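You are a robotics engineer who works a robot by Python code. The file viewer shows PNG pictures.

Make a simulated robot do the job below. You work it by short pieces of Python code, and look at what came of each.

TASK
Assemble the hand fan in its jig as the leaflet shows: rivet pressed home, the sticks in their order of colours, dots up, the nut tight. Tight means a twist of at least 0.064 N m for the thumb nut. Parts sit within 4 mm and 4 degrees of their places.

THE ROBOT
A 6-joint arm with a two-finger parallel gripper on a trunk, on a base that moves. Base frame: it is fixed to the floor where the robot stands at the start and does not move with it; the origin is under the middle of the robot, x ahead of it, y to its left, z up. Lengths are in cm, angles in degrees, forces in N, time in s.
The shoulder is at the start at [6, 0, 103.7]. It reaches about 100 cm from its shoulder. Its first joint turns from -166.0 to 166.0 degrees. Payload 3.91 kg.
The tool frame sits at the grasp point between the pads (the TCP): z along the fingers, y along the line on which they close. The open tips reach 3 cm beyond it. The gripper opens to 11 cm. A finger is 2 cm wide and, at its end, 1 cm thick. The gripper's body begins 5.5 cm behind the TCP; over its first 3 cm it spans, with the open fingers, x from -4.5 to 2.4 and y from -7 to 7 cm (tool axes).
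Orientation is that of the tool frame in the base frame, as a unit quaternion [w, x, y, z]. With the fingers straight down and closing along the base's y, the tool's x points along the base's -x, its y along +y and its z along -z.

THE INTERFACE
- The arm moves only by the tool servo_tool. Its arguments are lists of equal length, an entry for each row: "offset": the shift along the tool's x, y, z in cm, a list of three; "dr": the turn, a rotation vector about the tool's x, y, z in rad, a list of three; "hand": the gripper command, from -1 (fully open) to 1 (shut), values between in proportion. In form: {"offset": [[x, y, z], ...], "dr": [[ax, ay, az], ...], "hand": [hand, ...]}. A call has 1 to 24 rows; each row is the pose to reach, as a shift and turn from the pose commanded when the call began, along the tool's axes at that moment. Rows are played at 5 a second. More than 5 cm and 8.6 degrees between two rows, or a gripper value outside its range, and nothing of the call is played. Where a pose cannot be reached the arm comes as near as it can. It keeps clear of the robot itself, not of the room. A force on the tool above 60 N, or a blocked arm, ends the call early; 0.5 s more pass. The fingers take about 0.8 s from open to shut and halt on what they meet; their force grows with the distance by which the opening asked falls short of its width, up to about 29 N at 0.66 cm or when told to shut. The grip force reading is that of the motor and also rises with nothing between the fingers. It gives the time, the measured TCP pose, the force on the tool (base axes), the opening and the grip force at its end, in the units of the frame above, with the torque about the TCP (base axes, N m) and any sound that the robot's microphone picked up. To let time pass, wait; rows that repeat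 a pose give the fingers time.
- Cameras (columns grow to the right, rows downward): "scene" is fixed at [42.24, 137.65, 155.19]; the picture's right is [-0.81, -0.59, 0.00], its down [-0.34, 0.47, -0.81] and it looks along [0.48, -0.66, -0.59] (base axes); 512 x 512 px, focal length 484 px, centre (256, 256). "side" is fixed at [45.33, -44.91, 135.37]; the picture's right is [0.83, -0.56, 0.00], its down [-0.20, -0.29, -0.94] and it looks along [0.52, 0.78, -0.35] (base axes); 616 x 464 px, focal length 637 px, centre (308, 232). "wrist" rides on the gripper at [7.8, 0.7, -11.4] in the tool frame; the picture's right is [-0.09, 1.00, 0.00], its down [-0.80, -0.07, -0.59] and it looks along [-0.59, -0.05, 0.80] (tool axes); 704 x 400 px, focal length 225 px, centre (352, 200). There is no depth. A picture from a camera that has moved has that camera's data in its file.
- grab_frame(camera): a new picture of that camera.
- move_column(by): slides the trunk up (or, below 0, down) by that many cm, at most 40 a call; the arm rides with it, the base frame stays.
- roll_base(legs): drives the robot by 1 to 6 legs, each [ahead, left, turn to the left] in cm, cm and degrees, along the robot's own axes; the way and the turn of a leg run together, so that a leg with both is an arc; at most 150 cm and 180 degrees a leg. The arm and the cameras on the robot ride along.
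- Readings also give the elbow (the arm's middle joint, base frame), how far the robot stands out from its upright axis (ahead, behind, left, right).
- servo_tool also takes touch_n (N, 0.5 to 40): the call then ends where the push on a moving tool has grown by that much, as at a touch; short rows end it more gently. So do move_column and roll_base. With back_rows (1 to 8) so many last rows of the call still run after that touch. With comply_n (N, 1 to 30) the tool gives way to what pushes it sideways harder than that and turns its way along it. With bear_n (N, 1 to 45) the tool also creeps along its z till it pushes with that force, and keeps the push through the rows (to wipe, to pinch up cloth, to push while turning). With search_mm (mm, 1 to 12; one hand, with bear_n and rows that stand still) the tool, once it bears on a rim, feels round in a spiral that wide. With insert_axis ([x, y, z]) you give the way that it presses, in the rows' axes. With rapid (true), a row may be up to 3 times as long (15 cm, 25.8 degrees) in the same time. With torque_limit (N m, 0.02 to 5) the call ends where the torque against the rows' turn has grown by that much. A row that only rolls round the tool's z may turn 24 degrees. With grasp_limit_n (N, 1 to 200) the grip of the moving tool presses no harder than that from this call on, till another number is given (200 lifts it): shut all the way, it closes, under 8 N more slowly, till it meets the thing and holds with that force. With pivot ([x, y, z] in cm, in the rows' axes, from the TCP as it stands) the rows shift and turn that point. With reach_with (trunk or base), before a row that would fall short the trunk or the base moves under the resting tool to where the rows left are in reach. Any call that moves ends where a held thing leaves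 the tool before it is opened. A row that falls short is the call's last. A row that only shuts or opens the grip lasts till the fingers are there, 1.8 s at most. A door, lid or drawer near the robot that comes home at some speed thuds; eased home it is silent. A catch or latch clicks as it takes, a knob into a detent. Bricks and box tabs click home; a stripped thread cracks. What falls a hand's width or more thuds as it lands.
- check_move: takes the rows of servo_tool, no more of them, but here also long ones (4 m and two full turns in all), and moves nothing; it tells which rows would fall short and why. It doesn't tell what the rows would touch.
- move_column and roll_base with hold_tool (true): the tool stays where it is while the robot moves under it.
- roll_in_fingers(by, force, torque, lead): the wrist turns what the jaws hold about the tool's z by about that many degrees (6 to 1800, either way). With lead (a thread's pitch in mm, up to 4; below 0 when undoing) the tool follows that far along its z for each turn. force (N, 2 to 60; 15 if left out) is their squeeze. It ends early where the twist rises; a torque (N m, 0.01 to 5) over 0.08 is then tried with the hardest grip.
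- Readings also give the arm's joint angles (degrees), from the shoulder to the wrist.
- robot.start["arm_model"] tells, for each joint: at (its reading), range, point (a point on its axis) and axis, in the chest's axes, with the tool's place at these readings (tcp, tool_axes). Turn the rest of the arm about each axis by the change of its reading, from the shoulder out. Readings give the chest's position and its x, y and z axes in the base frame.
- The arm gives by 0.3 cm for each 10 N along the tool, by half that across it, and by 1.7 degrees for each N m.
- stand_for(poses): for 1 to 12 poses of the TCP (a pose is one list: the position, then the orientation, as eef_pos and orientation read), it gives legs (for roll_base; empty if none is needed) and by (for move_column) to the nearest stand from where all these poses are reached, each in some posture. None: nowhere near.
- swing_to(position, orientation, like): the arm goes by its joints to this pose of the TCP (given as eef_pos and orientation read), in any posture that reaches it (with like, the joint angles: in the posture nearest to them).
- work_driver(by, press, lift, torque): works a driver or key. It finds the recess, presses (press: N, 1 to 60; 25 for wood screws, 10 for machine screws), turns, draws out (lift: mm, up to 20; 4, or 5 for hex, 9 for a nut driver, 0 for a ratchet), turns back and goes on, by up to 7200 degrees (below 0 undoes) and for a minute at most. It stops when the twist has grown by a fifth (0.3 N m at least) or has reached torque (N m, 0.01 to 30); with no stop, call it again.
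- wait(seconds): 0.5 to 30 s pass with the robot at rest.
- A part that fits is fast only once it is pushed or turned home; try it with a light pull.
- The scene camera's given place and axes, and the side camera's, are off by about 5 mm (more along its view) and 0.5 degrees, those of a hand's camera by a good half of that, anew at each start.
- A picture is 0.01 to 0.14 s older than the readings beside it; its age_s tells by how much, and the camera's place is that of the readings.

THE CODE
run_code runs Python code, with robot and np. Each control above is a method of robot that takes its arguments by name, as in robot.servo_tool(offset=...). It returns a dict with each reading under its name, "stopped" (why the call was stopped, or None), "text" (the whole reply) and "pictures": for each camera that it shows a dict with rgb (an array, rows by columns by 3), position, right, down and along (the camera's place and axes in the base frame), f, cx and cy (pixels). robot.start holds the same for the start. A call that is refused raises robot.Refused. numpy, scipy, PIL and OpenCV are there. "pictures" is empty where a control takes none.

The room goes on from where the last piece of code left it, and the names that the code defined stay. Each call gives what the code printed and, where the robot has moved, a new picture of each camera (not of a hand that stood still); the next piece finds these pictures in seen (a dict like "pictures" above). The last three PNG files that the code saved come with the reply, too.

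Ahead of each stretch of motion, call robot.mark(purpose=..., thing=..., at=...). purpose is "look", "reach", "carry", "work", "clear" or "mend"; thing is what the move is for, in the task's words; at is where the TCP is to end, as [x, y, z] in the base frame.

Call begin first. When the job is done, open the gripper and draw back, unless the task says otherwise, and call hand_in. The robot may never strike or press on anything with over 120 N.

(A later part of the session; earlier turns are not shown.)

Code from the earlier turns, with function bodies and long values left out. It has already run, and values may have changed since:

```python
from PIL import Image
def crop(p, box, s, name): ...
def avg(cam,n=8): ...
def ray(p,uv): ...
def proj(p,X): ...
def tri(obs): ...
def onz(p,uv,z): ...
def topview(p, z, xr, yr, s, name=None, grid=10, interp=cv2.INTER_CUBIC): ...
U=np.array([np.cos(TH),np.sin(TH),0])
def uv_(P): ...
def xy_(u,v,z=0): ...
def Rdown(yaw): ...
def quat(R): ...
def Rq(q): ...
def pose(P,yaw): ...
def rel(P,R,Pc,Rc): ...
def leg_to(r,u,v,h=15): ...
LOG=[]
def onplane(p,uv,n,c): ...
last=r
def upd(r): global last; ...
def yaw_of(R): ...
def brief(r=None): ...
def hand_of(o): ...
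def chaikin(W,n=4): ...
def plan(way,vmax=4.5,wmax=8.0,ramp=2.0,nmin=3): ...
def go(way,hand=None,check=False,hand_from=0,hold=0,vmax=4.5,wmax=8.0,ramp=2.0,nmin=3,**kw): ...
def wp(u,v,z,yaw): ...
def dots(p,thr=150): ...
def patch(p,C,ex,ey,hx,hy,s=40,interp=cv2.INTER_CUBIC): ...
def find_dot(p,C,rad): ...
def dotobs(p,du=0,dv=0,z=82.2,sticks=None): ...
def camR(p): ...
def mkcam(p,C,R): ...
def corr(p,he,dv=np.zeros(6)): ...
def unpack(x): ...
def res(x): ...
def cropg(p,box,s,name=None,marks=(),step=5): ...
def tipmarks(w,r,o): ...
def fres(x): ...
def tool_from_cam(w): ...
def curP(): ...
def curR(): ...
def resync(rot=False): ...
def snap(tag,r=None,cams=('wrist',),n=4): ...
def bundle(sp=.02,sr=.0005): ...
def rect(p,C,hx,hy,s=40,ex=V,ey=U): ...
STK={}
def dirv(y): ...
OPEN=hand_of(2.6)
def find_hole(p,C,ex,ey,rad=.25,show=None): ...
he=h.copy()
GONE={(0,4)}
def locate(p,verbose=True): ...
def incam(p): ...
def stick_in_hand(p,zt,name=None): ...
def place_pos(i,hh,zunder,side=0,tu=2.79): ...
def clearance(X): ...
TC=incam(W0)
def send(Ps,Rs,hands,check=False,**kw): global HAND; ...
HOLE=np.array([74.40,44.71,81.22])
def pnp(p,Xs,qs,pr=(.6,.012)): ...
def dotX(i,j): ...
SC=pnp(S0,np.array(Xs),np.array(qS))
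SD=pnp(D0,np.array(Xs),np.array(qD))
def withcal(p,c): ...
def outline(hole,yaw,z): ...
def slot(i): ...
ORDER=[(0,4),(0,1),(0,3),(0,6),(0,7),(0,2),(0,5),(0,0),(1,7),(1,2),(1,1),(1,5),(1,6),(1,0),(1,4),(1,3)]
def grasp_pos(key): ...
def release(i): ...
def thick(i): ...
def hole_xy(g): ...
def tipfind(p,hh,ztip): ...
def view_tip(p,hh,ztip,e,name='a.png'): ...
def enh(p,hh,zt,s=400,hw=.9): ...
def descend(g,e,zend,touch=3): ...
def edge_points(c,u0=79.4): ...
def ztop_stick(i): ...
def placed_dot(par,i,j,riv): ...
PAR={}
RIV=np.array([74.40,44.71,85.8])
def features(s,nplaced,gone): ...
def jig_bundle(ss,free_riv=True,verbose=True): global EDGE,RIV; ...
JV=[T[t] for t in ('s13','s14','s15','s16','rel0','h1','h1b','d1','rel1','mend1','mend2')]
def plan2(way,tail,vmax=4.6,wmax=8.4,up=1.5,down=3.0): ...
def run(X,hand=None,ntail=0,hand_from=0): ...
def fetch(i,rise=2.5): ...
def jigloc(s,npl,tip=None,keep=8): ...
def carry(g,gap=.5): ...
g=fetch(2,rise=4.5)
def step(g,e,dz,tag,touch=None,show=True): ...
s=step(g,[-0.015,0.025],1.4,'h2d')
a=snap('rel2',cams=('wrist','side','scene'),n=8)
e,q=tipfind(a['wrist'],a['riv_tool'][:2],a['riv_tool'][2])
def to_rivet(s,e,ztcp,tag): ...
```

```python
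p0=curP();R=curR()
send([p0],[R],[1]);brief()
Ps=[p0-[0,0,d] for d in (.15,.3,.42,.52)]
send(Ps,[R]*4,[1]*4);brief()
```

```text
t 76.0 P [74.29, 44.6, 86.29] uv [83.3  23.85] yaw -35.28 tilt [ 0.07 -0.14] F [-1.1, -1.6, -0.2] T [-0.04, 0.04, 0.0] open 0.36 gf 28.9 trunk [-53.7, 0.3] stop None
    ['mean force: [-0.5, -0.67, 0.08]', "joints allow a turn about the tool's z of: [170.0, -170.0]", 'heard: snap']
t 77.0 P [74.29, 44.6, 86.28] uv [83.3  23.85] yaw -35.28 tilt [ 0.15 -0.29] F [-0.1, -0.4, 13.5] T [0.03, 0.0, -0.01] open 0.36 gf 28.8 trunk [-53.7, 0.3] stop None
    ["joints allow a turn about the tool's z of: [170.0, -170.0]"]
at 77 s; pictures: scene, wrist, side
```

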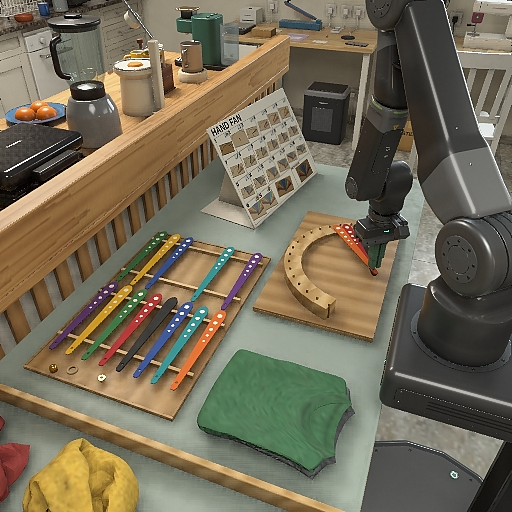

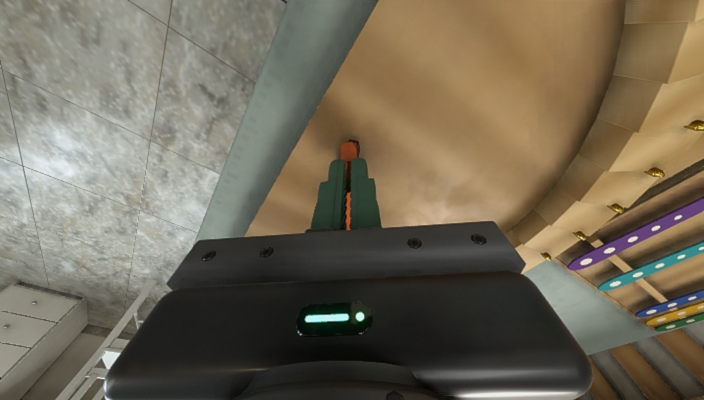

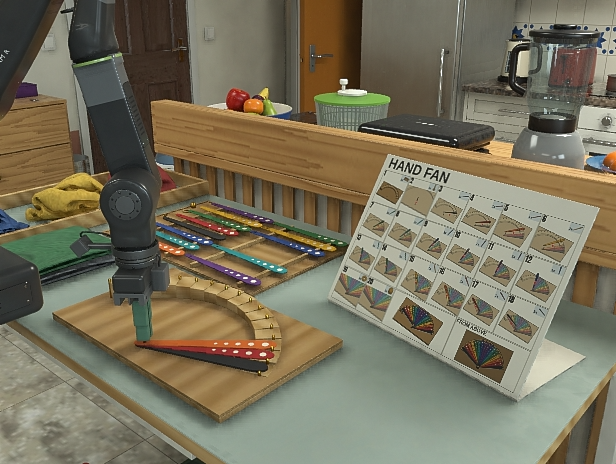

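```python
T={l['tag']:l for l in LOG}
def settip(s,hh,minq=45):
    e,q=tipfind(s['wrist'],hh,s['riv_tool'][2])
    if q>minq: s['f']['tip']=proj(TC,np.r_[np.array(hh)+e,s['riv_tool'][2]])
    return e,q
print(settip(T['h2c'],g['hh']))
jig_bundle(JV);
robot.mark(purpose='clear',thing='rivet',at=(curP()+[0,0,6]).tolist())
send([curP()],[curR()],[OPEN]);brief()
OFF_R=np.array([-0.03,0.13,-0.06])
g=fetch(3,rise=4.5);print(last['joint angles'])
```

```text
(array([-0.01,  0.04]), np.float32(74.38594))
   s13 n 1 21 0 true-cmd [ 0.15 -0.01 -0.27] rot [ 0.23  0.01 -0.07] rivet in tool [ 6.013 -1.681  3.581] tip res [ 0.   -0.03]
   s14 n 1 20 0 true-cmd [ 0.14  0.12 -0.17] rot [ 0.23 -0.09 -0.12] rivet in tool [ 5.742 -0.066  3.276] tip res [-0.01  0.02]
   s15 n 0 19 0 true-cmd [ 0.17  0.07 -0.24] rot [ 0.32  0.1  -0.1 ] rivet in tool [5.867 0.022 1.727] tip res [0.01 0.03]
   s16 n 0 16 0 true-cmd [ 0.15  0.12 -0.1 ] rot [ 0.24  0.02 -0.07] rivet in tool [ 5.83   0.013 -1.195] tip res [ 0.03 -0.01]
   rel0 n 0 16 0 true-cmd [ 0.14  0.15 -0.13] rot [ 0.19 -0.06 -0.06] rivet in tool [ 5.803  0.006 -1.233] tip res [0.08 0.  ]
   h1 n 5 22 0 true-cmd [-0.02  0.19 -0.39] rot [-0.01 -0.06  0.08] rivet in tool [5.434 0.115 3.166] tip res None
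   h1b n 5 22 0 true-cmd [-0.01  0.2  -0.33] rot [-0.03  0.02 -0.08] rivet in tool [ 5.555 -0.001  3.227] tip res None
   d1 n 1 17 0 true-cmd [ 0.14  0.06 -0.48] rot [ 0.06  0.   -0.08] rivet in tool [ 5.792  0.014 -0.789] tip res None
   rel1 n 1 17 1 true-cmd [ 0.17  0.07 -0.5 ] rot [ 0.06  0.08 -0.08] rivet in tool [ 5.808 -0.01  -0.81 ] tip res None
   mend1 n 6 19 0 true-cmd [ 0.16  0.11 -0.44] rot [ 0.14  0.12 -0.08] rivet in tool [-0.018 -0.035  0.687] tip res None
   mend2 n 6 19 0 true-cmd [0.08 0.13 0.04] rot [ 0.1   0.06 -0.07] rivet in tool [-0.086 -0.025  0.572] tip res None
   h2 n 14 22 0 true-cmd [-0.17  0.07 -0.07] rot [ 0.2   0.09 -0.35] rivet in tool [ 5.577 -0.018  3.377] tip res None
   h2b n 14 22 0 true-cmd [-0.18  0.04 -0.03] rot [ 0.15  0.08 -0.37] rivet in tool [ 5.769 -0.008  3.087] tip res None
   h2c n 11 22 0 true-cmd [-0.19  0.02 -0.05] rot [ 0.23  0.11 -0.35] rivet in tool [ 5.755 -0.011  2.273] tip res [-0.17  0.05]
   h2d n 7 21 1 true-cmd [-0.15 -0.1  -0.01] rot [ 0.22  0.09 -0.38] rivet in tool [5.877 0.03  0.908] tip res None
   rel2 n 7 21 3 true-cmd [-0.14 -0.08 -0.  ] rot [ 0.24  0.13 -0.4 ] rivet in tool [5.879 0.009 0.925] tip res None
   mend3 n 16 21 0 true-cmd [-0.06 -0.01 -0.08] rot [-0.14 -0.09 -0.36] rivet in tool [ 0.006 -0.093  0.502] tip res None
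   RIV [74.323 44.641 85.707] EDGE [79.33   0.004] med 0.16
t 78.2 P [74.3, 44.61, 86.28] uv [83.31 23.86] yaw -35.28 tilt [ 0.07 -0.14] F [0.3, 0.4, 0.3] T [-0.01, 0.0, 0.02] open 2.65 gf 0.0 trunk [-53.7, 0.3] stop None
    ['mean force: [-0.55, -0.18, 0.83]', "joints allow a turn about the tool's z of: [170.0, -170.0]"]
   rows 18
t 83.4 P [120.27, 75.8, 84.27] uv [135.79  42.09] yaw -75.30 tilt [ 0.02 -0.16] F [0.8, 0.2, 0.3] T [-0.04, 0.01, -0.01] open 1.61 gf 28.7 trunk [-53.7, 0.3] stop None
    ['mean force: [-0.05, 0.32, -0.4]', "joints allow a turn about the tool's z of: [80.0, -250.0]"]
   g3 read-cmd [-0.08  0.04  0.03] cam-cmd [-0.11  0.02 -0.05] rot read [-0.16 -0.02 -0.04] rot cam [ 0.01 -0.04 -0.26]
   locate 8 [ 0.1  -0.07 -0.01] [-0.   -0.    0.08] med 0.17
   true-cmd [ 0.01 -0.04 -0.06] yaw err -0.17 tilt [0.04 0.  ] zt 2.64
   hole in hand [ 5.961 -0.036  2.644] r 0.261 axis slope -0.33 deg mid at hole -0.029 at 0 0.005 dw 0.031 42
[4.2, 78.7, 0.0, 37.8, -0.1, 63.4, 86.5]
at 83 s; pictures: scene, wrist, side
```

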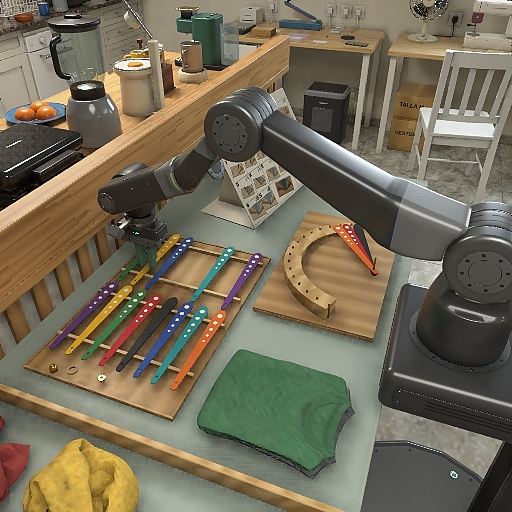

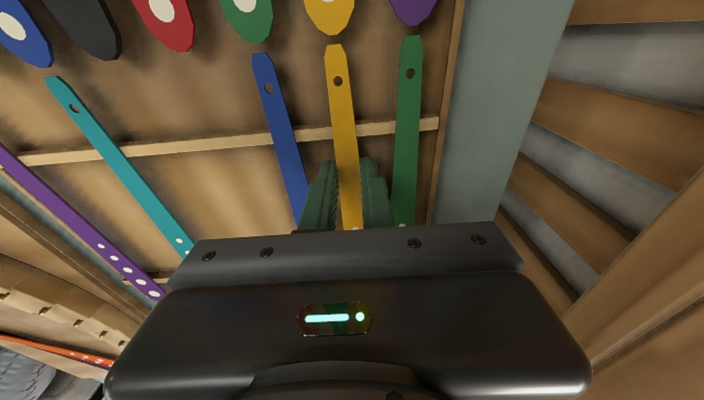

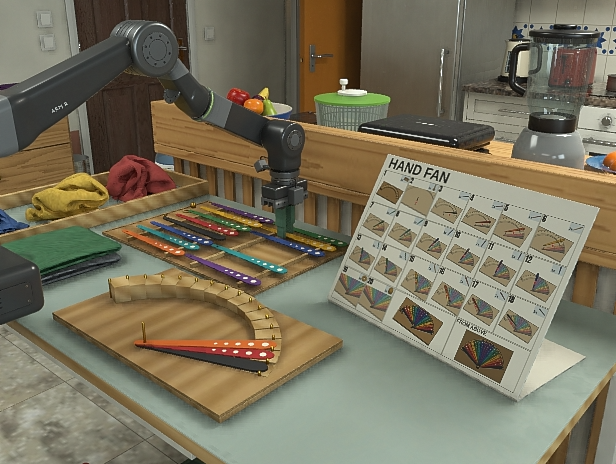

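```python
print(PAR)
SH=np.array([49.1,68.2,0])
YAWC=0.3
NAT=np.array([-0.175,-0.07,-0.06])   # usual error at the pause: radial, tangential, z
BIAS=np.array([-0.12,0.12])
def rt_axes(p):
    r=(p-SH)*[1,1,0];r/=np.linalg.norm(r);return r,np.array([-r[1],r[0],0])
def carry(g,gap=.45):
    i=g['i'];hh=hole_xy(g);sl=np.degrees(hh[1]/6.5);y1=slot(i)+YAWC+sl
    R=Rdown(y1-YAWC);hp=RIV-R@np.r_[hh,0];hp[2]=RIV[2]+g['zt']+.2+gap
    robot.mark(purpose='carry',thing=STK[ORDER[i]]['col']+' stick',at=[float(hp[0]),float(hp[1]),float(hp[2]-.75)])
    r_,t_=rt_axes(hp);hp=hp+r_*(BIAS[0]-NAT[0])+t_*(BIAS[1]-NAT[1])-[0,0,NAT[2]]
    p=curP();y0=yaw_of(curR());d=hp-p;d[2]=0;d/=np.linalg.norm(d);dy=y1-y0
    mid=[]
    if uv_(p)[0]>120 and uv_(p)[1]<50:
        f=(uv_(p)[0]-108)/(uv_(p)[0]-uv_(hp)[0]);mid=[wp(108,39,92.8,y0+f*dy)];d0=-U;d=hp-np.array(mid[0][:3]);d[2]=0;d/=np.linalg.norm(d)
    else: d0=d
    way=[[p[0],p[1],p[2]+3,y0],list((p+d0*1.5)[:2])+[92,y0+.03*dy]]+mid+[list((hp-d*3)[:2])+[93.2,y1-.06*dy],[hp[0],hp[1],hp[2]+2.6,y1],list(hp)+[y1]]
    X=plan2(way,[.6,.35,.18]);cl=clearance(X);print('   rows',len(X),'clear',cl);assert cl[0]>2.5 and cl[1]<146
    run(X,ntail=3);brief();print('   joints',last['joint angles'])
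    s=snap('h%d'%i,n=10);g['h']=g['last']=s;g['hh']=hh
    _,sl,mid=stick_in_hand(s['wrist'],g['zt'])
    g['shift']=mid-g['mid']
    jigloc(s,i);g['ztip']=ztip=s['riv_tool'][2];o=s['true'][0]-curP()
    g['nat']=np.array([o@r_,o@t_,o[2]]);print('   error r,t,z',g['nat'].round(2),'yaw vs slot %.2f'%(yaw_of(s['true'][1])-slot(i)))
    e,q=tipfind(s['wrist'],hh,ztip);g['e']=s['riv_tool'][:2]-hh;print('   tip rel. hole: seen',e,'score %.0f'%q,' by jig',g['e'].round(3),'stick shift %.3f'%g['shift'])
    g['ims']=[enh(s['wrist'],hh,ztip,400,.6)];Image.fromarray(g['ims'][0]).save('a.png')
def step(g,e,dz,tag,n=2):
    p0=curP();R=curR();c=R@np.r_[e,0]
    Ps=[p0+c-[0,0,dz*(k+1)/n] for k in range(n)]
    send(Ps,[R]*n,[1]*n);brief()
    s=snap(tag,n=10);jigloc(s,g['i']);ztip=s['riv_tool'][2];hh=g['hh']
    e,q=tipfind(s['wrist'],hh,ztip);g['e']=s['riv_tool'][:2]-hh;g['seen']=(e,q)
    print('   tip rel. hole: seen',e,'score %.0f'%q,' by jig',g['e'].round(3),'tip above top %.2f'%(g['zt']-ztip),last['joint angles'])
    g['ims'].append(enh(s['wrist'],hh,ztip,400,.6));Image.fromarray(np.hstack(g['ims'])).save('a.png')
    g['ztip']=ztip;g['last']=s
    return s
carry(g)
assert np.abs(g['e']).max()<.4
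step(g,g['e'],max(0.05,g['ztip']-g['zt']-.2-.15),'h3b');
```

```text
{1: array([ 0.025, -0.017,  0.156,  0.189,  0.019]), 2: array([ 0.021, -0.023, -0.809,  0.105,  0.014])}
   rows 19 clear (np.float64(7.8), np.float64(135.8))
t 87.7 P [79.72, 42.1, 89.02] uv [87.9  20.03] yaw -25.43 tilt [-0.14 -0.09] F [0.3, -1.2, 0.0] T [-0.02, 0.01, -0.02] open 1.61 gf 29.4 trunk [-53.7, 0.3] stop None
    ["joints allow a turn about the tool's z of: [170.0, -160.0]"]
   joints [46.4, 48.6, 0.0, 106.3, -0.3, 25.1, -5.1]
   h3 read-cmd [-0.15 -0.07 -0.04] cam-cmd [-0.11 -0.04 -0.02] rot read [-0.09  0.14  0.17] rot cam [ 0.04  0.13 -0.12]
   hole in hand [ 5.961 -0.029  2.644] r 0.269 axis slope -0.13 deg mid at hole -0.047 at 0 -0.033 dw 0.014 42
   jig h3 n 20 20 0 true-cmd [-0.11 -0.04 -0.09] rot [-0.01  0.19 -0.11] rivet in tool [ 5.979 -0.097  3.283]
   error r,t,z [-0.06 -0.1  -0.09] yaw vs slot -0.10
   tip rel. hole: seen [0.24 0.  ] score 24  by jig [ 0.013 -0.064] stick shift -0.018
t 89.0 P [79.69, 42.07, 88.75] uv [87.86 20.01] yaw -25.54 tilt [-0.03 -0.11] F [0.0, 0.0, 0.2] T [0.0, 0.01, 0.0] open 1.61 gf 28.6 trunk [-53.7, 0.3] stop None
    ["joints allow a turn about the tool's z of: [180.0, -160.0]"]
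   h3b read-cmd [-0.14 -0.05 -0.02] cam-cmd [-0.15 -0.09 -0.14] rot read [-0.11  0.03  0.06] rot cam [-0.1   0.15 -0.17]
   jig h3b n 20 20 0 true-cmd [-0.12  0.   -0.1 ] rot [-0.06  0.16 -0.15] rivet in tool [ 5.937 -0.066  2.976]
   tip rel. hole: seen [-0.02  0.  ] score 26  by jig [-0.03  -0.034] tip above top -0.33 [46.5, 49.1, 0.0, 106.2, -0.3, 24.7, -5.2]
at 89 s; pictures: scene, wrist, side, a.png
```

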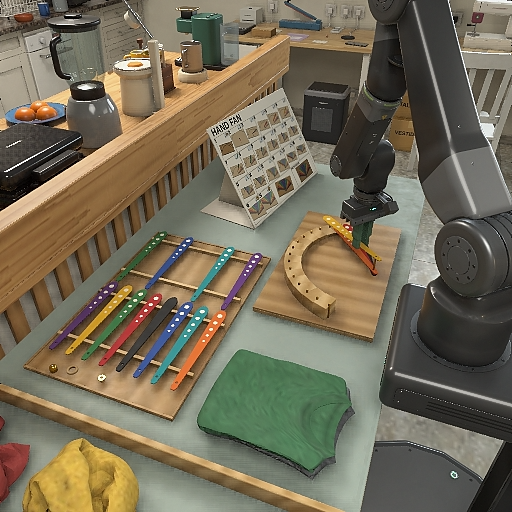

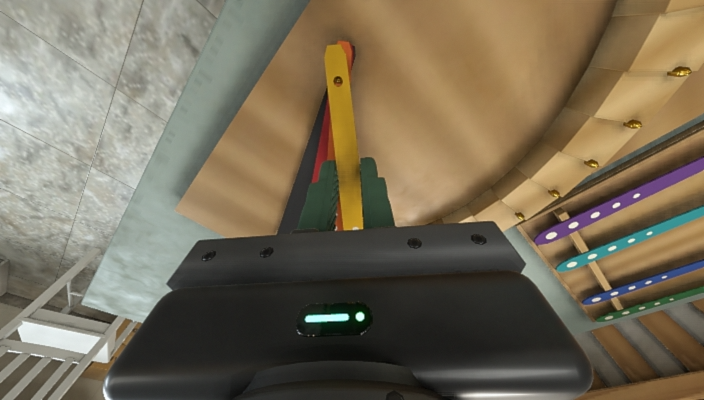

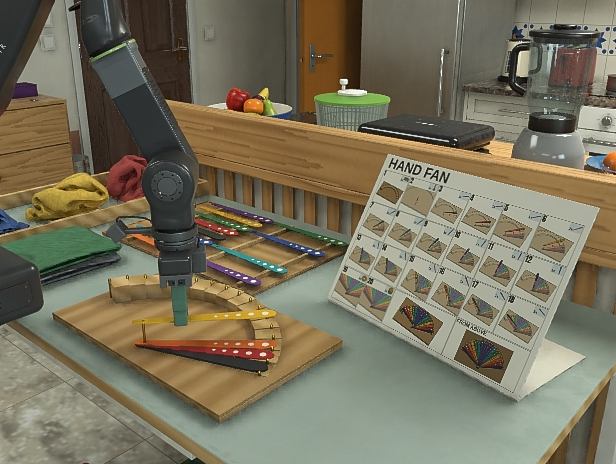

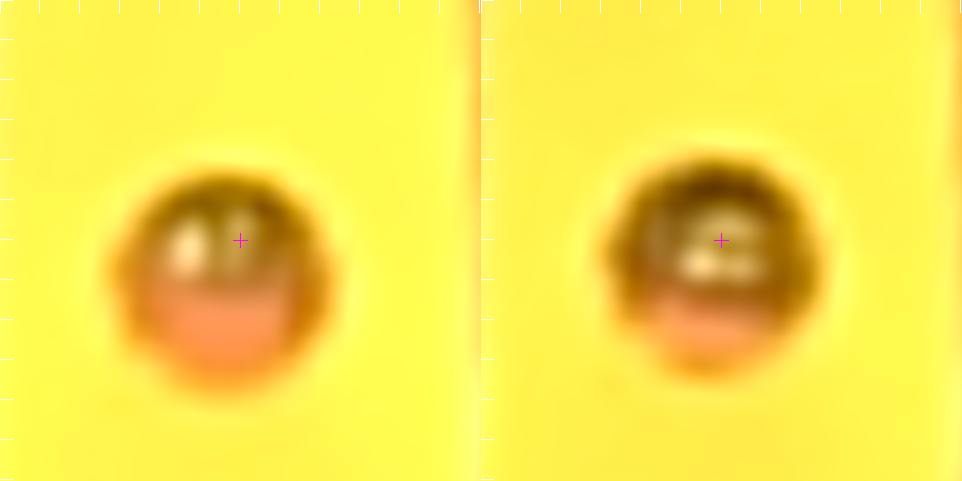

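```python
def thread(g,e):
    s=step(g,e,g['ztip']-g['zt']+.12,'t%d'%g['i'])
    assert 'heard' not in last['text']
    e,q=g['seen']
    if q>45 and np.linalg.norm(e-g['e'])<.09: s['f']['tip']=proj(TC,np.r_[g['hh']+e,g['ztip']])
    assert np.linalg.norm(g['e'])<.13
def letgo(g):
    i=g['i'];release(i);brief()
    a=snap('rel%d'%i,cams=('wrist','side'),n=6);jigloc(a,i+1)
    e,q=tipfind(a['wrist'],a['riv_tool'][:2],a['riv_tool'][2]);print('   tip vs home',e,'%.0f'%q,'stick',PAR.get(i))
    if q>45 and np.linalg.norm(e)<.09: a['f']['tip']=proj(TC,a['riv_tool']+np.r_[e,0])
    im=cropg(a['side'],(100,265,295,385),8,'b.png',marks=proj(SD,outline(HOLE,slot(i),ztop_stick(i)+.12)))
    g['rel']=a
    assert 'heard' not in last['text']
thread(g,[-0.025,-0.015]);letgo(g)
```

```text
t 89.7 P [79.75, 42.05, 88.24] uv [87.92 19.98] yaw -25.54 tilt [-0.14 -0.09] F [-0.7, 0.7, -0.3] T [-0.02, -0.04, 0.02] open 1.61 gf 29.3 trunk [-53.7, 0.3] stop None
    ["joints allow a turn about the tool's z of: [180.0, -160.0]"]
   t3 read-cmd [-0.1  -0.05 -0.08] cam-cmd [-0.03 -0.01 -0.04] rot read [-0.09  0.14  0.06] rot cam [-0.01  0.2  -0.15]
   jig t3 n 20 21 0 true-cmd [-0.09  0.05 -0.07] rot [-0.02  0.21 -0.14] rivet in tool [ 5.965 -0.105  2.567]
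   tip rel. hole: seen [ 0.01 -0.04] score 59  by jig [-0.001 -0.073] tip above top 0.08 [46.4, 49.6, 0.0, 106.2, -0.4, 24.2, -5.1]
t 90.5 P [79.78, 42.07, 88.29] uv [87.95 19.99] yaw -25.54 tilt [-0.14 -0.09] F [0.5, 0.1, -0.3] T [0.01, -0.01, -0.03] open 2.57 gf 0.1 trunk [-53.7, 0.3] stop None
    ['mean force: [-0.21, -0.15, 0.15]', "joints allow a turn about the tool's z of: [180.0, -160.0]"]
   rel3 read-cmd [-0.07 -0.03 -0.03] cam-cmd [-0.01  0.01  0.  ] rot read [-0.09  0.14  0.06] rot cam [ 0.02  0.24 -0.14]
   jig rel3 n 20 20 4 true-cmd [-0.06  0.06 -0.04] rot [ 0.02  0.24 -0.13] rivet in tool [ 5.987 -0.132  2.594]
   tip vs home [-0.14 -0.19] 40 stick [ 0.036 -0.004  0.507  0.104  0.018]
at 91 s; pictures: scene, wrist, side, a.png, b.png
```

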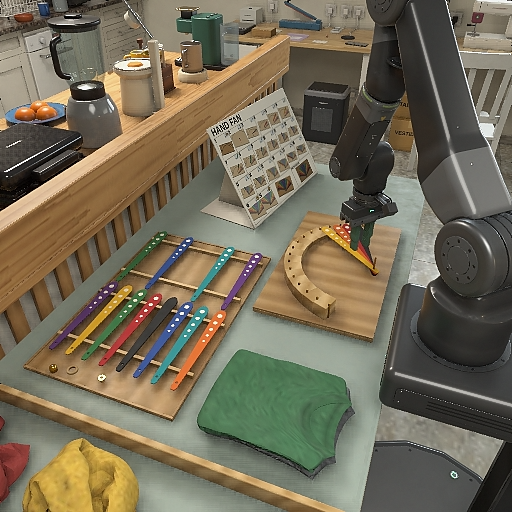

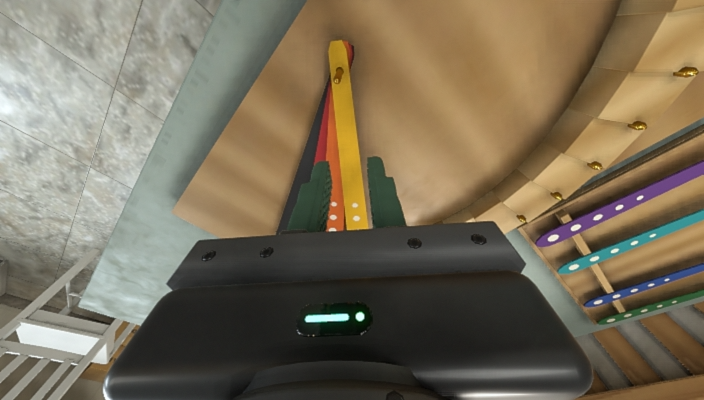

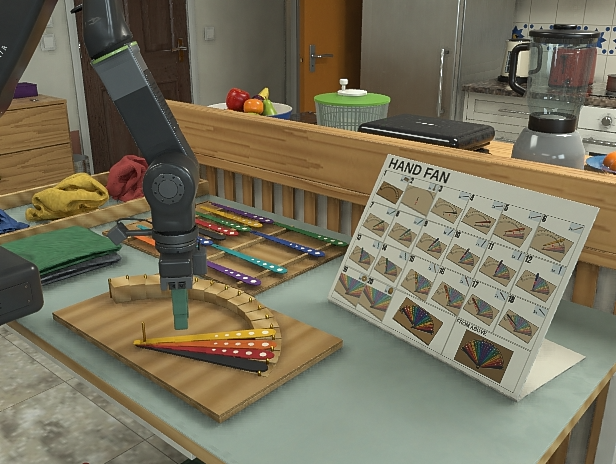

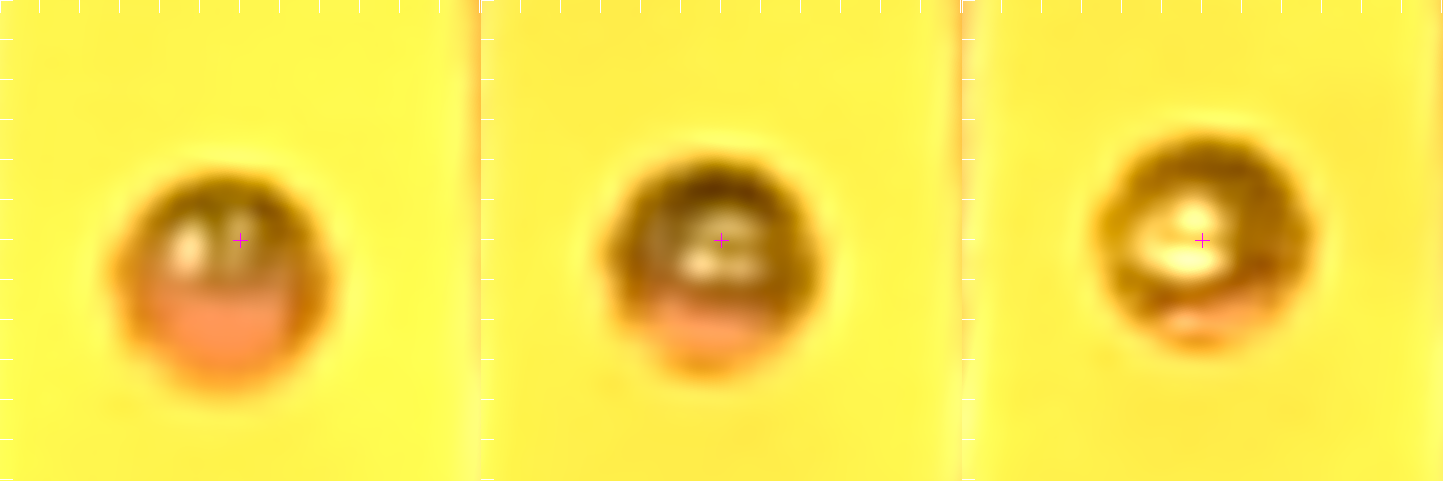

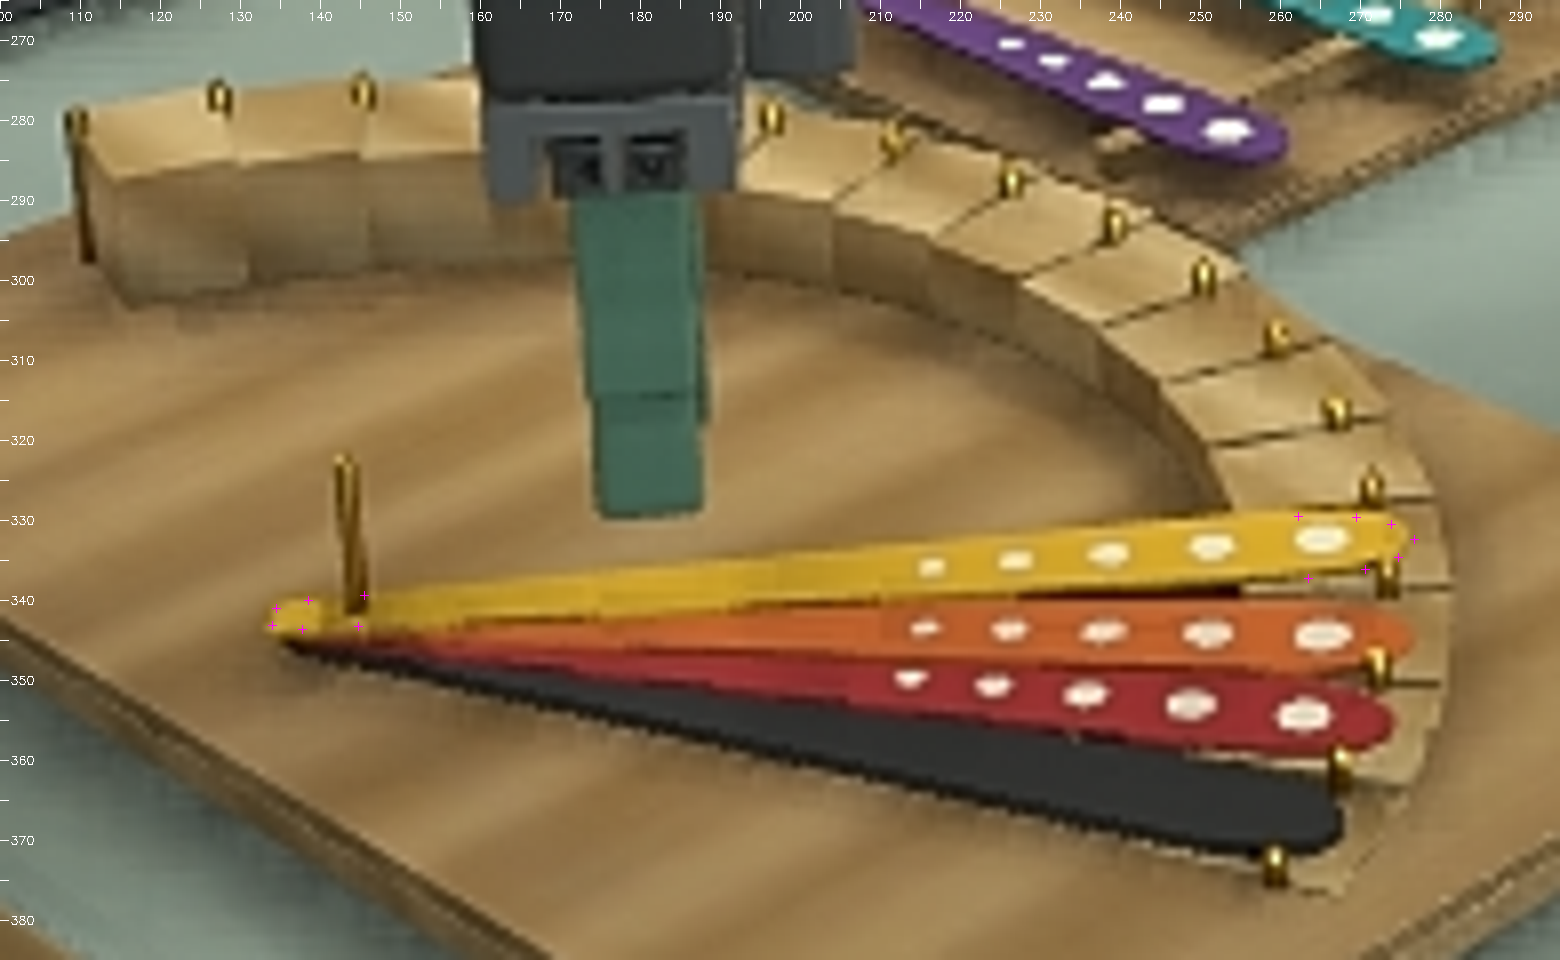

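```python
for z in (98,100,102,104):
    print(z,'scene far',[uv_(onz(SC,q,z)).round(1)[0] for q in [(0,215),(279,35)]],'near',[uv_(onz(SC,q,z)).round(1)[0] for q in [(0,228),(290,37)]],'side far',[uv_(onz(SD,q,z)).round(1)[0] for q in [(152,101),(400,144),(616,180)]])
w=corr(T['s11']['wrist'],he);w3=corr(g['s']['wrist'],he)
for uu in (148,150,152,154,156):
    print(uu,[uv_(onplane(w3,q,U,uu)).round(1) for q in [(600,365),(700,245)]],[uv_(onplane(w,q,U,uu)).round(1) for q in [(600,395),(704,310)]])
Image.fromarray(np.vstack([T['s11']['wrist']['rgb'],g['s']['wrist']['rgb']])).resize((1408,1600)).save('a.png')
```

```text
98 scene far [np.float64(163.4), np.float64(164.2)] near [np.float64(159.3), np.float64(157.3)] side far [np.float64(172.1), np.float64(173.0), np.float64(174.6)]
100 scene far [np.float64(160.3), np.float64(161.1)] near [np.float64(156.4), np.float64(154.5)] side far [np.float64(164.6), np.float64(165.4), np.float64(166.9)]
102 scene far [np.float64(157.3), np.float64(158.0)] near [np.float64(153.5), np.float64(151.7)] side far [np.float64(157.0), np.float64(157.8), np.float64(159.2)]
104 scene far [np.float64(154.2), np.float64(155.0)] near [np.float64(150.6), np.float64(148.8)] side far [np.float64(149.4), np.float64(150.2), np.float64(151.5)]
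148 [array([148. ,  35.4,  91.5]), array([148. ,  43.2,  90.4])] [array([148. ,  23.3,  91.9]), array([148. ,  35.6,  90.8])]
150 [array([150. ,  32.8,  90.8]), array([150. ,  42. ,  89.5])] [array([150. ,  20.4,  91.3]), array([150. ,  34. ,  90.1])]
152 [array([152. ,  30.1,  90. ]), array([152. ,  40.7,  88.6])] [array([152. ,  17.6,  90.7]), array([152. ,  32.5,  89.4])]
154 [array([154. ,  27.5,  89.3]), array([154. ,  39.5,  87.6])] [array([154. ,  14.8,  90.2]), array([154. ,  30.9,  88.7])]
156 [array([156. ,  24.9,  88.5]), array([156. ,  38.3,  86.7])] [array([156. ,  12. ,  89.6]), array([156. ,  29.4,  88. ])]
at 91 s; pictures: a.png
```

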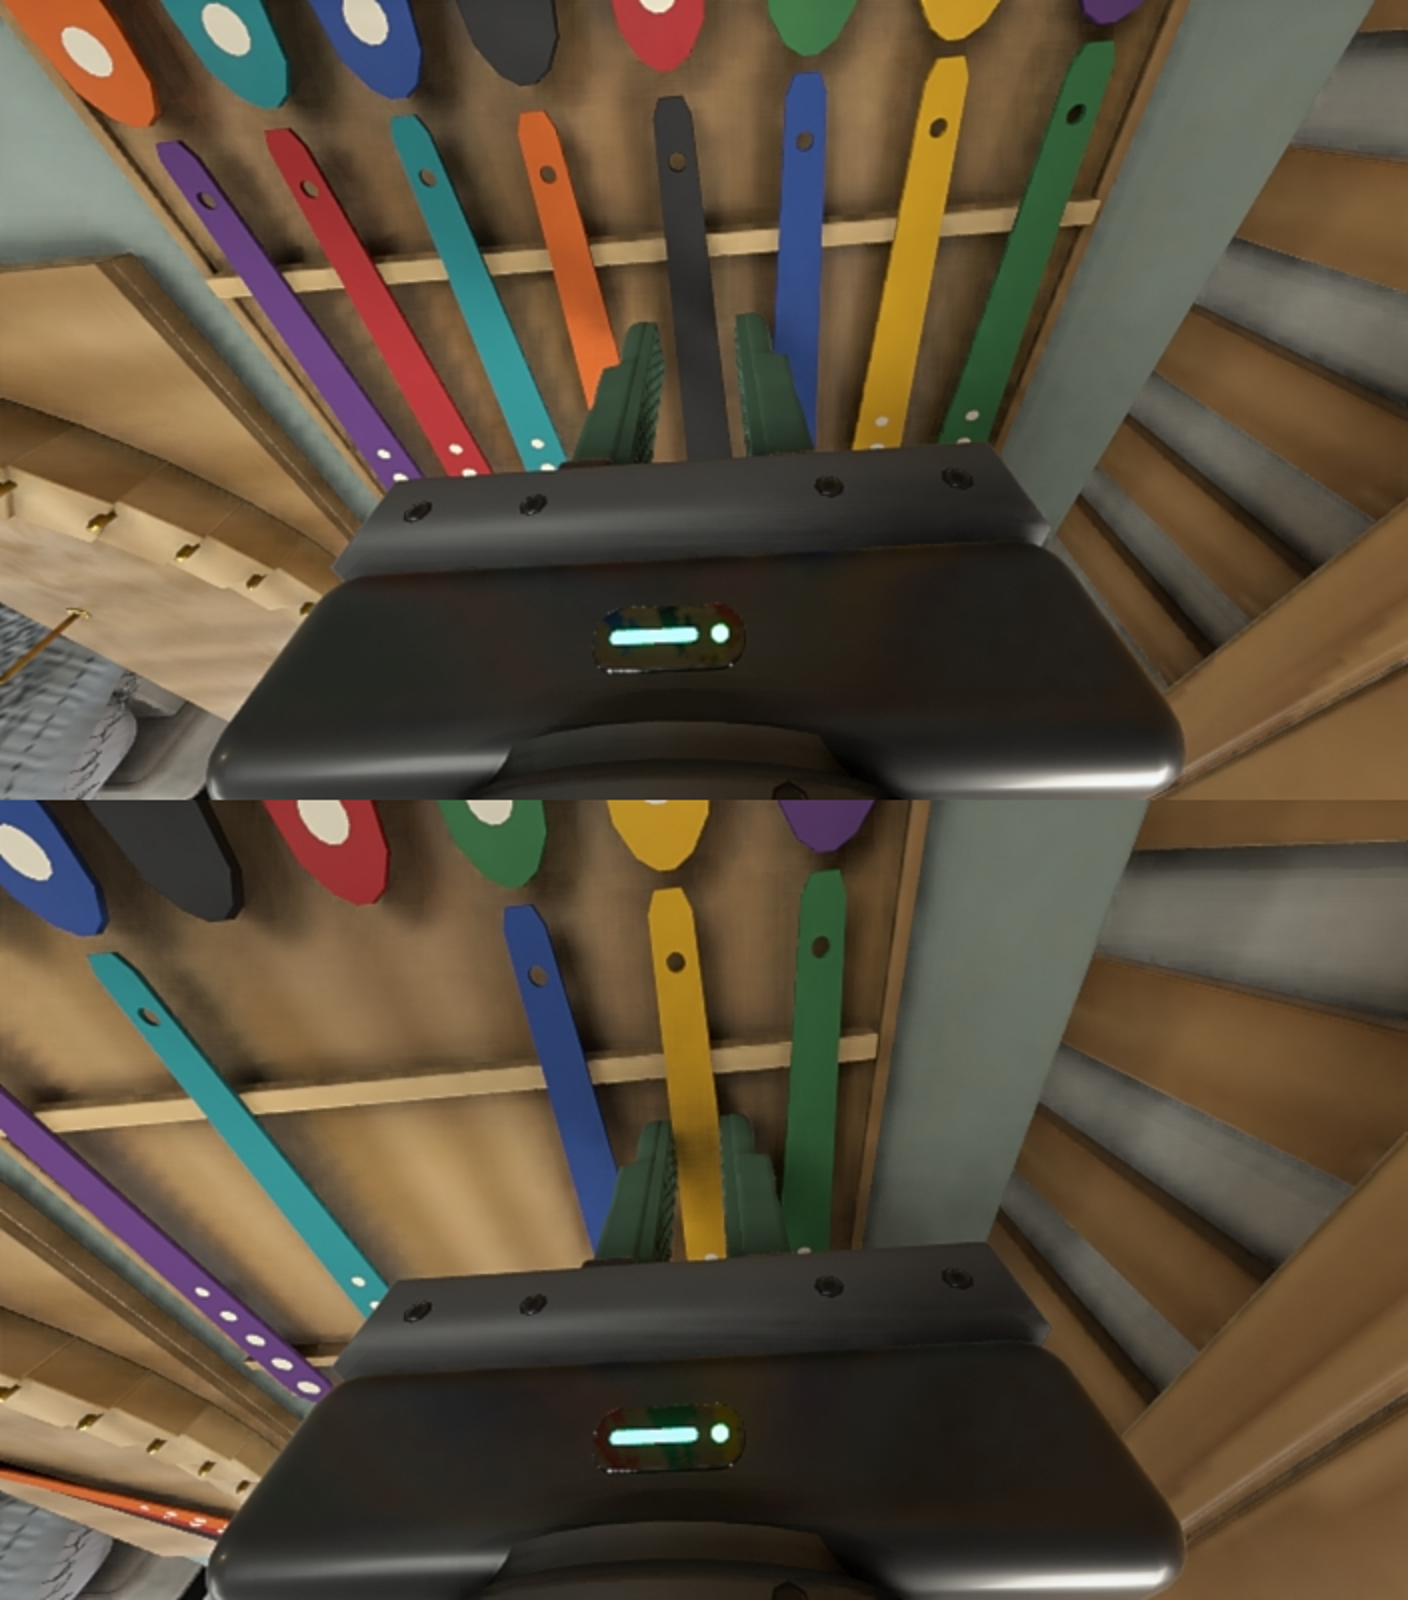

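```python
YAWC=0.15;NAT=np.array([-0.12,-0.09,-0.07]);BIAS=np.array([-0.1,0.1]);BJ=np.array([0.01,0.03]);OFF_R=np.array([-0.01,0.05,-0.06])
GS={}
def place(g):
    global NAT,BJ
    i=g['i'];assert np.abs(g['e']).max()<.45 and abs(g['shift'])<.05 and g['ztip']-g['zt']-.2>.1
    NAT=.6*NAT+.4*g['nat']
    step(g,g['e']+BJ,max(0.05,g['ztip']-g['zt']-.2-.15),'h%db'%i)
    if np.linalg.norm(g['e']+BJ)>.085:
        step(g,g['e']+BJ,0.03,'h%dc'%i,n=1)
        assert np.linalg.norm(g['e']+BJ)<.085
    thread(g,g['e']+BJ)
    e,q=g['seen']
    if q>45 and np.linalg.norm(e-g['e']-BJ)<.07: BJ=.5*BJ+.5*(e-g['e'])
    print('   BJ',BJ,'NAT',NAT)
    letgo(g)
def full(i):
    global g,OFF_R
    g=fetch(i);GS[i]=g;OFF_R=.6*OFF_R+.4*g['off']
    assert 2.45<g['zt']<2.8 and 1.45<last['opening']<1.75 and abs(g['C'][1])<.2
    carry(g);place(g)
full(4)
```

```text
rows 18
t 96.0 P [124.08, 76.89, 84.4] uv [139.75  42.16] yaw -75.37 tilt [-0.09  0.07] F [-1.1, 0.4, -0.3] T [-0.04, 0.01, 0.01] open 1.57 gf 29.2 trunk [-53.7, 0.3] stop None
    ['mean force: [0.06, -0.45, 0.09]', "joints allow a turn about the tool's z of: [80.0, -260.0]"]
   g4 read-cmd [-0.13  0.04  0.16] cam-cmd [-0.1   0.02 -0.04] rot read [ 0.07  0.09 -0.16] rot cam [ 0.    0.05 -0.42]
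   locate 10 [0.12 0.02 0.01] [ 0.1  -0.01  0.05] med 0.18
   true-cmd [ 0.02  0.06 -0.04] yaw err -0.37 tilt [-0.04  0.1 ] zt 2.66
   hole in hand [ 5.779 -0.024  2.658] r 0.279 axis slope -0.25 deg mid at hole -0.010 at 0 0.015 dw 0.006 42
   rows 19 clear (np.float64(8.1), np.float64(139.8))
t 100.5 P [80.0, 42.96, 89.23] uv [88.39 20.79] yaw -16.68 tilt [0. 0.] F [0.4, -0.4, -0.1] T [-0.04, -0.03, -0.02] open 1.57 gf 29.4 trunk [-53.7, 0.3] stop None
    ["joints allow a turn about the tool's z of: [180.0, -160.0]"]
   joints [45.3, 48.2, 0.0, 107.0, 0.1, 24.8, -13.4]
   h4 read-cmd [-0.   -0.16  0.15] cam-cmd [-0.1  -0.14  0.03] rot read [ 0.    0.   -0.06] rot cam [ 0.15  0.04 -0.14]
   hole in hand [ 5.776 -0.018  2.658] r 0.279 axis slope -0.36 deg mid at hole -0.019 at 0 0.018 dw -0.007 42
   jig h4 n 12 21 4 true-cmd [-0.09 -0.09  0.01] rot [ 0.12  0.06 -0.18] rivet in tool [ 5.81  -0.083  3.401]
   error r,t,z [-0.01 -0.12  0.01] yaw vs slot -0.18
   tip rel. hole: seen [-0.24  0.  ] score 24  by jig [ 0.026 -0.066] stick shift -0.008
t 101.3 P [79.73, 43.19, 88.81] uv [88.19 21.08] yaw -16.68 tilt [0. 0.] F [-0.5, 0.4, -0.4] T [0.02, 0.01, 0.0] open 1.57 gf 29.0 trunk [-53.7, 0.3] stop None
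    ["joints allow a turn about the tool's z of: [180.0, -160.0]"]
   h4b read-cmd [-0.23  0.09  0.12] cam-cmd [-0.15  0.02 -0.05] rot read [ 0.    0.   -0.06] rot cam [ 0.17  0.11 -0.18]
   jig h4b n 12 21 3 true-cmd [-0.15  0.03 -0.02] rot [ 0.18  0.1  -0.2 ] rivet in tool [ 5.674 -0.147  2.976]
   tip rel. hole: seen [-0.09 -0.1 ] score 23  by jig [-0.11 -0.13] tip above top -0.32 [45.2, 48.7, 0.0, 107.1, 0.1, 24.1, -13.3]
t 101.7 P [80.04, 43.04, 88.84] uv [88.45 20.86] yaw -16.68 tilt [0. 0.] F [-0.1, 0.4, 0.2] T [-0.03, 0.01, 0.02] open 1.57 gf 29.1 trunk [-53.7, 0.3] stop None
    ["joints allow a turn about the tool's z of: [180.0, -160.0]"]
   h4c read-cmd [0.02 0.07 0.18] cam-cmd [ 0.12 -0.09  0.01] rot read [ 0.    0.   -0.06] rot cam [ 0.17  0.06 -0.2 ]
   jig h4c n 12 20 3 true-cmd [-0.08  0.04 -0.06] rot [ 0.19  0.07 -0.19] rivet in tool [ 5.85  -0.075  2.91 ]
   tip rel. hole: seen [ 0.07 -0.02] score 44  by jig [ 0.066 -0.058] tip above top -0.25 [45.3, 48.9, 0.0, 106.8, 0.1, 24.2, -13.4]
t 102.5 P [79.79, 43.02, 88.5] uv [88.21 20.9 ] yaw -16.68 tilt [0. 0.] F [-1.1, 0.7, -0.1] T [0.0, 0.04, -0.02] open 1.57 gf 29.2 trunk [-53.7, 0.3] stop None
    ["joints allow a turn about the tool's z of: [180.0, -160.0]"]
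   t4 read-cmd [-0.15  0.05  0.21] cam-cmd [-0.04 -0.07  0.  ] rot read [ 0.    0.   -0.06] rot cam [ 0.08  0.05 -0.16]
   jig t4 n 12 20 3 true-cmd [-0.1   0.05  0.  ] rot [ 0.16  0.05 -0.21] rivet in tool [ 5.749 -0.052  2.593]
   tip rel. hole: seen [-0.02  0.  ] score 98  by jig [-0.035 -0.035] tip above top 0.07 [45.3, 49.3, 0.0, 106.9, 0.1, 23.6, -13.4]
   BJ [0.013 0.033] NAT [-0.077 -0.104 -0.036]
t 103.3 P [79.89, 42.98, 88.43] uv [88.29 20.84] yaw -16.68 tilt [0. 0.] F [0.6, -0.3, 0.1] T [-0.02, 0.0, -0.03] open 2.6 gf 0.1 trunk [-53.7, 0.3] stop None
    ['mean force: [0.2, -0.16, 0.08]', "joints allow a turn about the tool's z of: [180.0, -160.0]"]
   rel4 read-cmd [-0.05  0.01  0.14] cam-cmd [-0.13 -0.02 -0.07] rot read [ 0.    0.   -0.06] rot cam [ 0.07  0.15 -0.15]
   jig rel4 n 12 20 4 true-cmd [-0.07  0.07 -0.07] rot [ 0.16  0.09 -0.2 ] rivet in tool [ 5.775 -0.075  2.522]
   tip vs home [0.   0.04] 54 stick [ 0.039 -0.003  0.205  0.194  0.019]
at 103 s; pictures: scene, wrist, side, a.png, b.png
```

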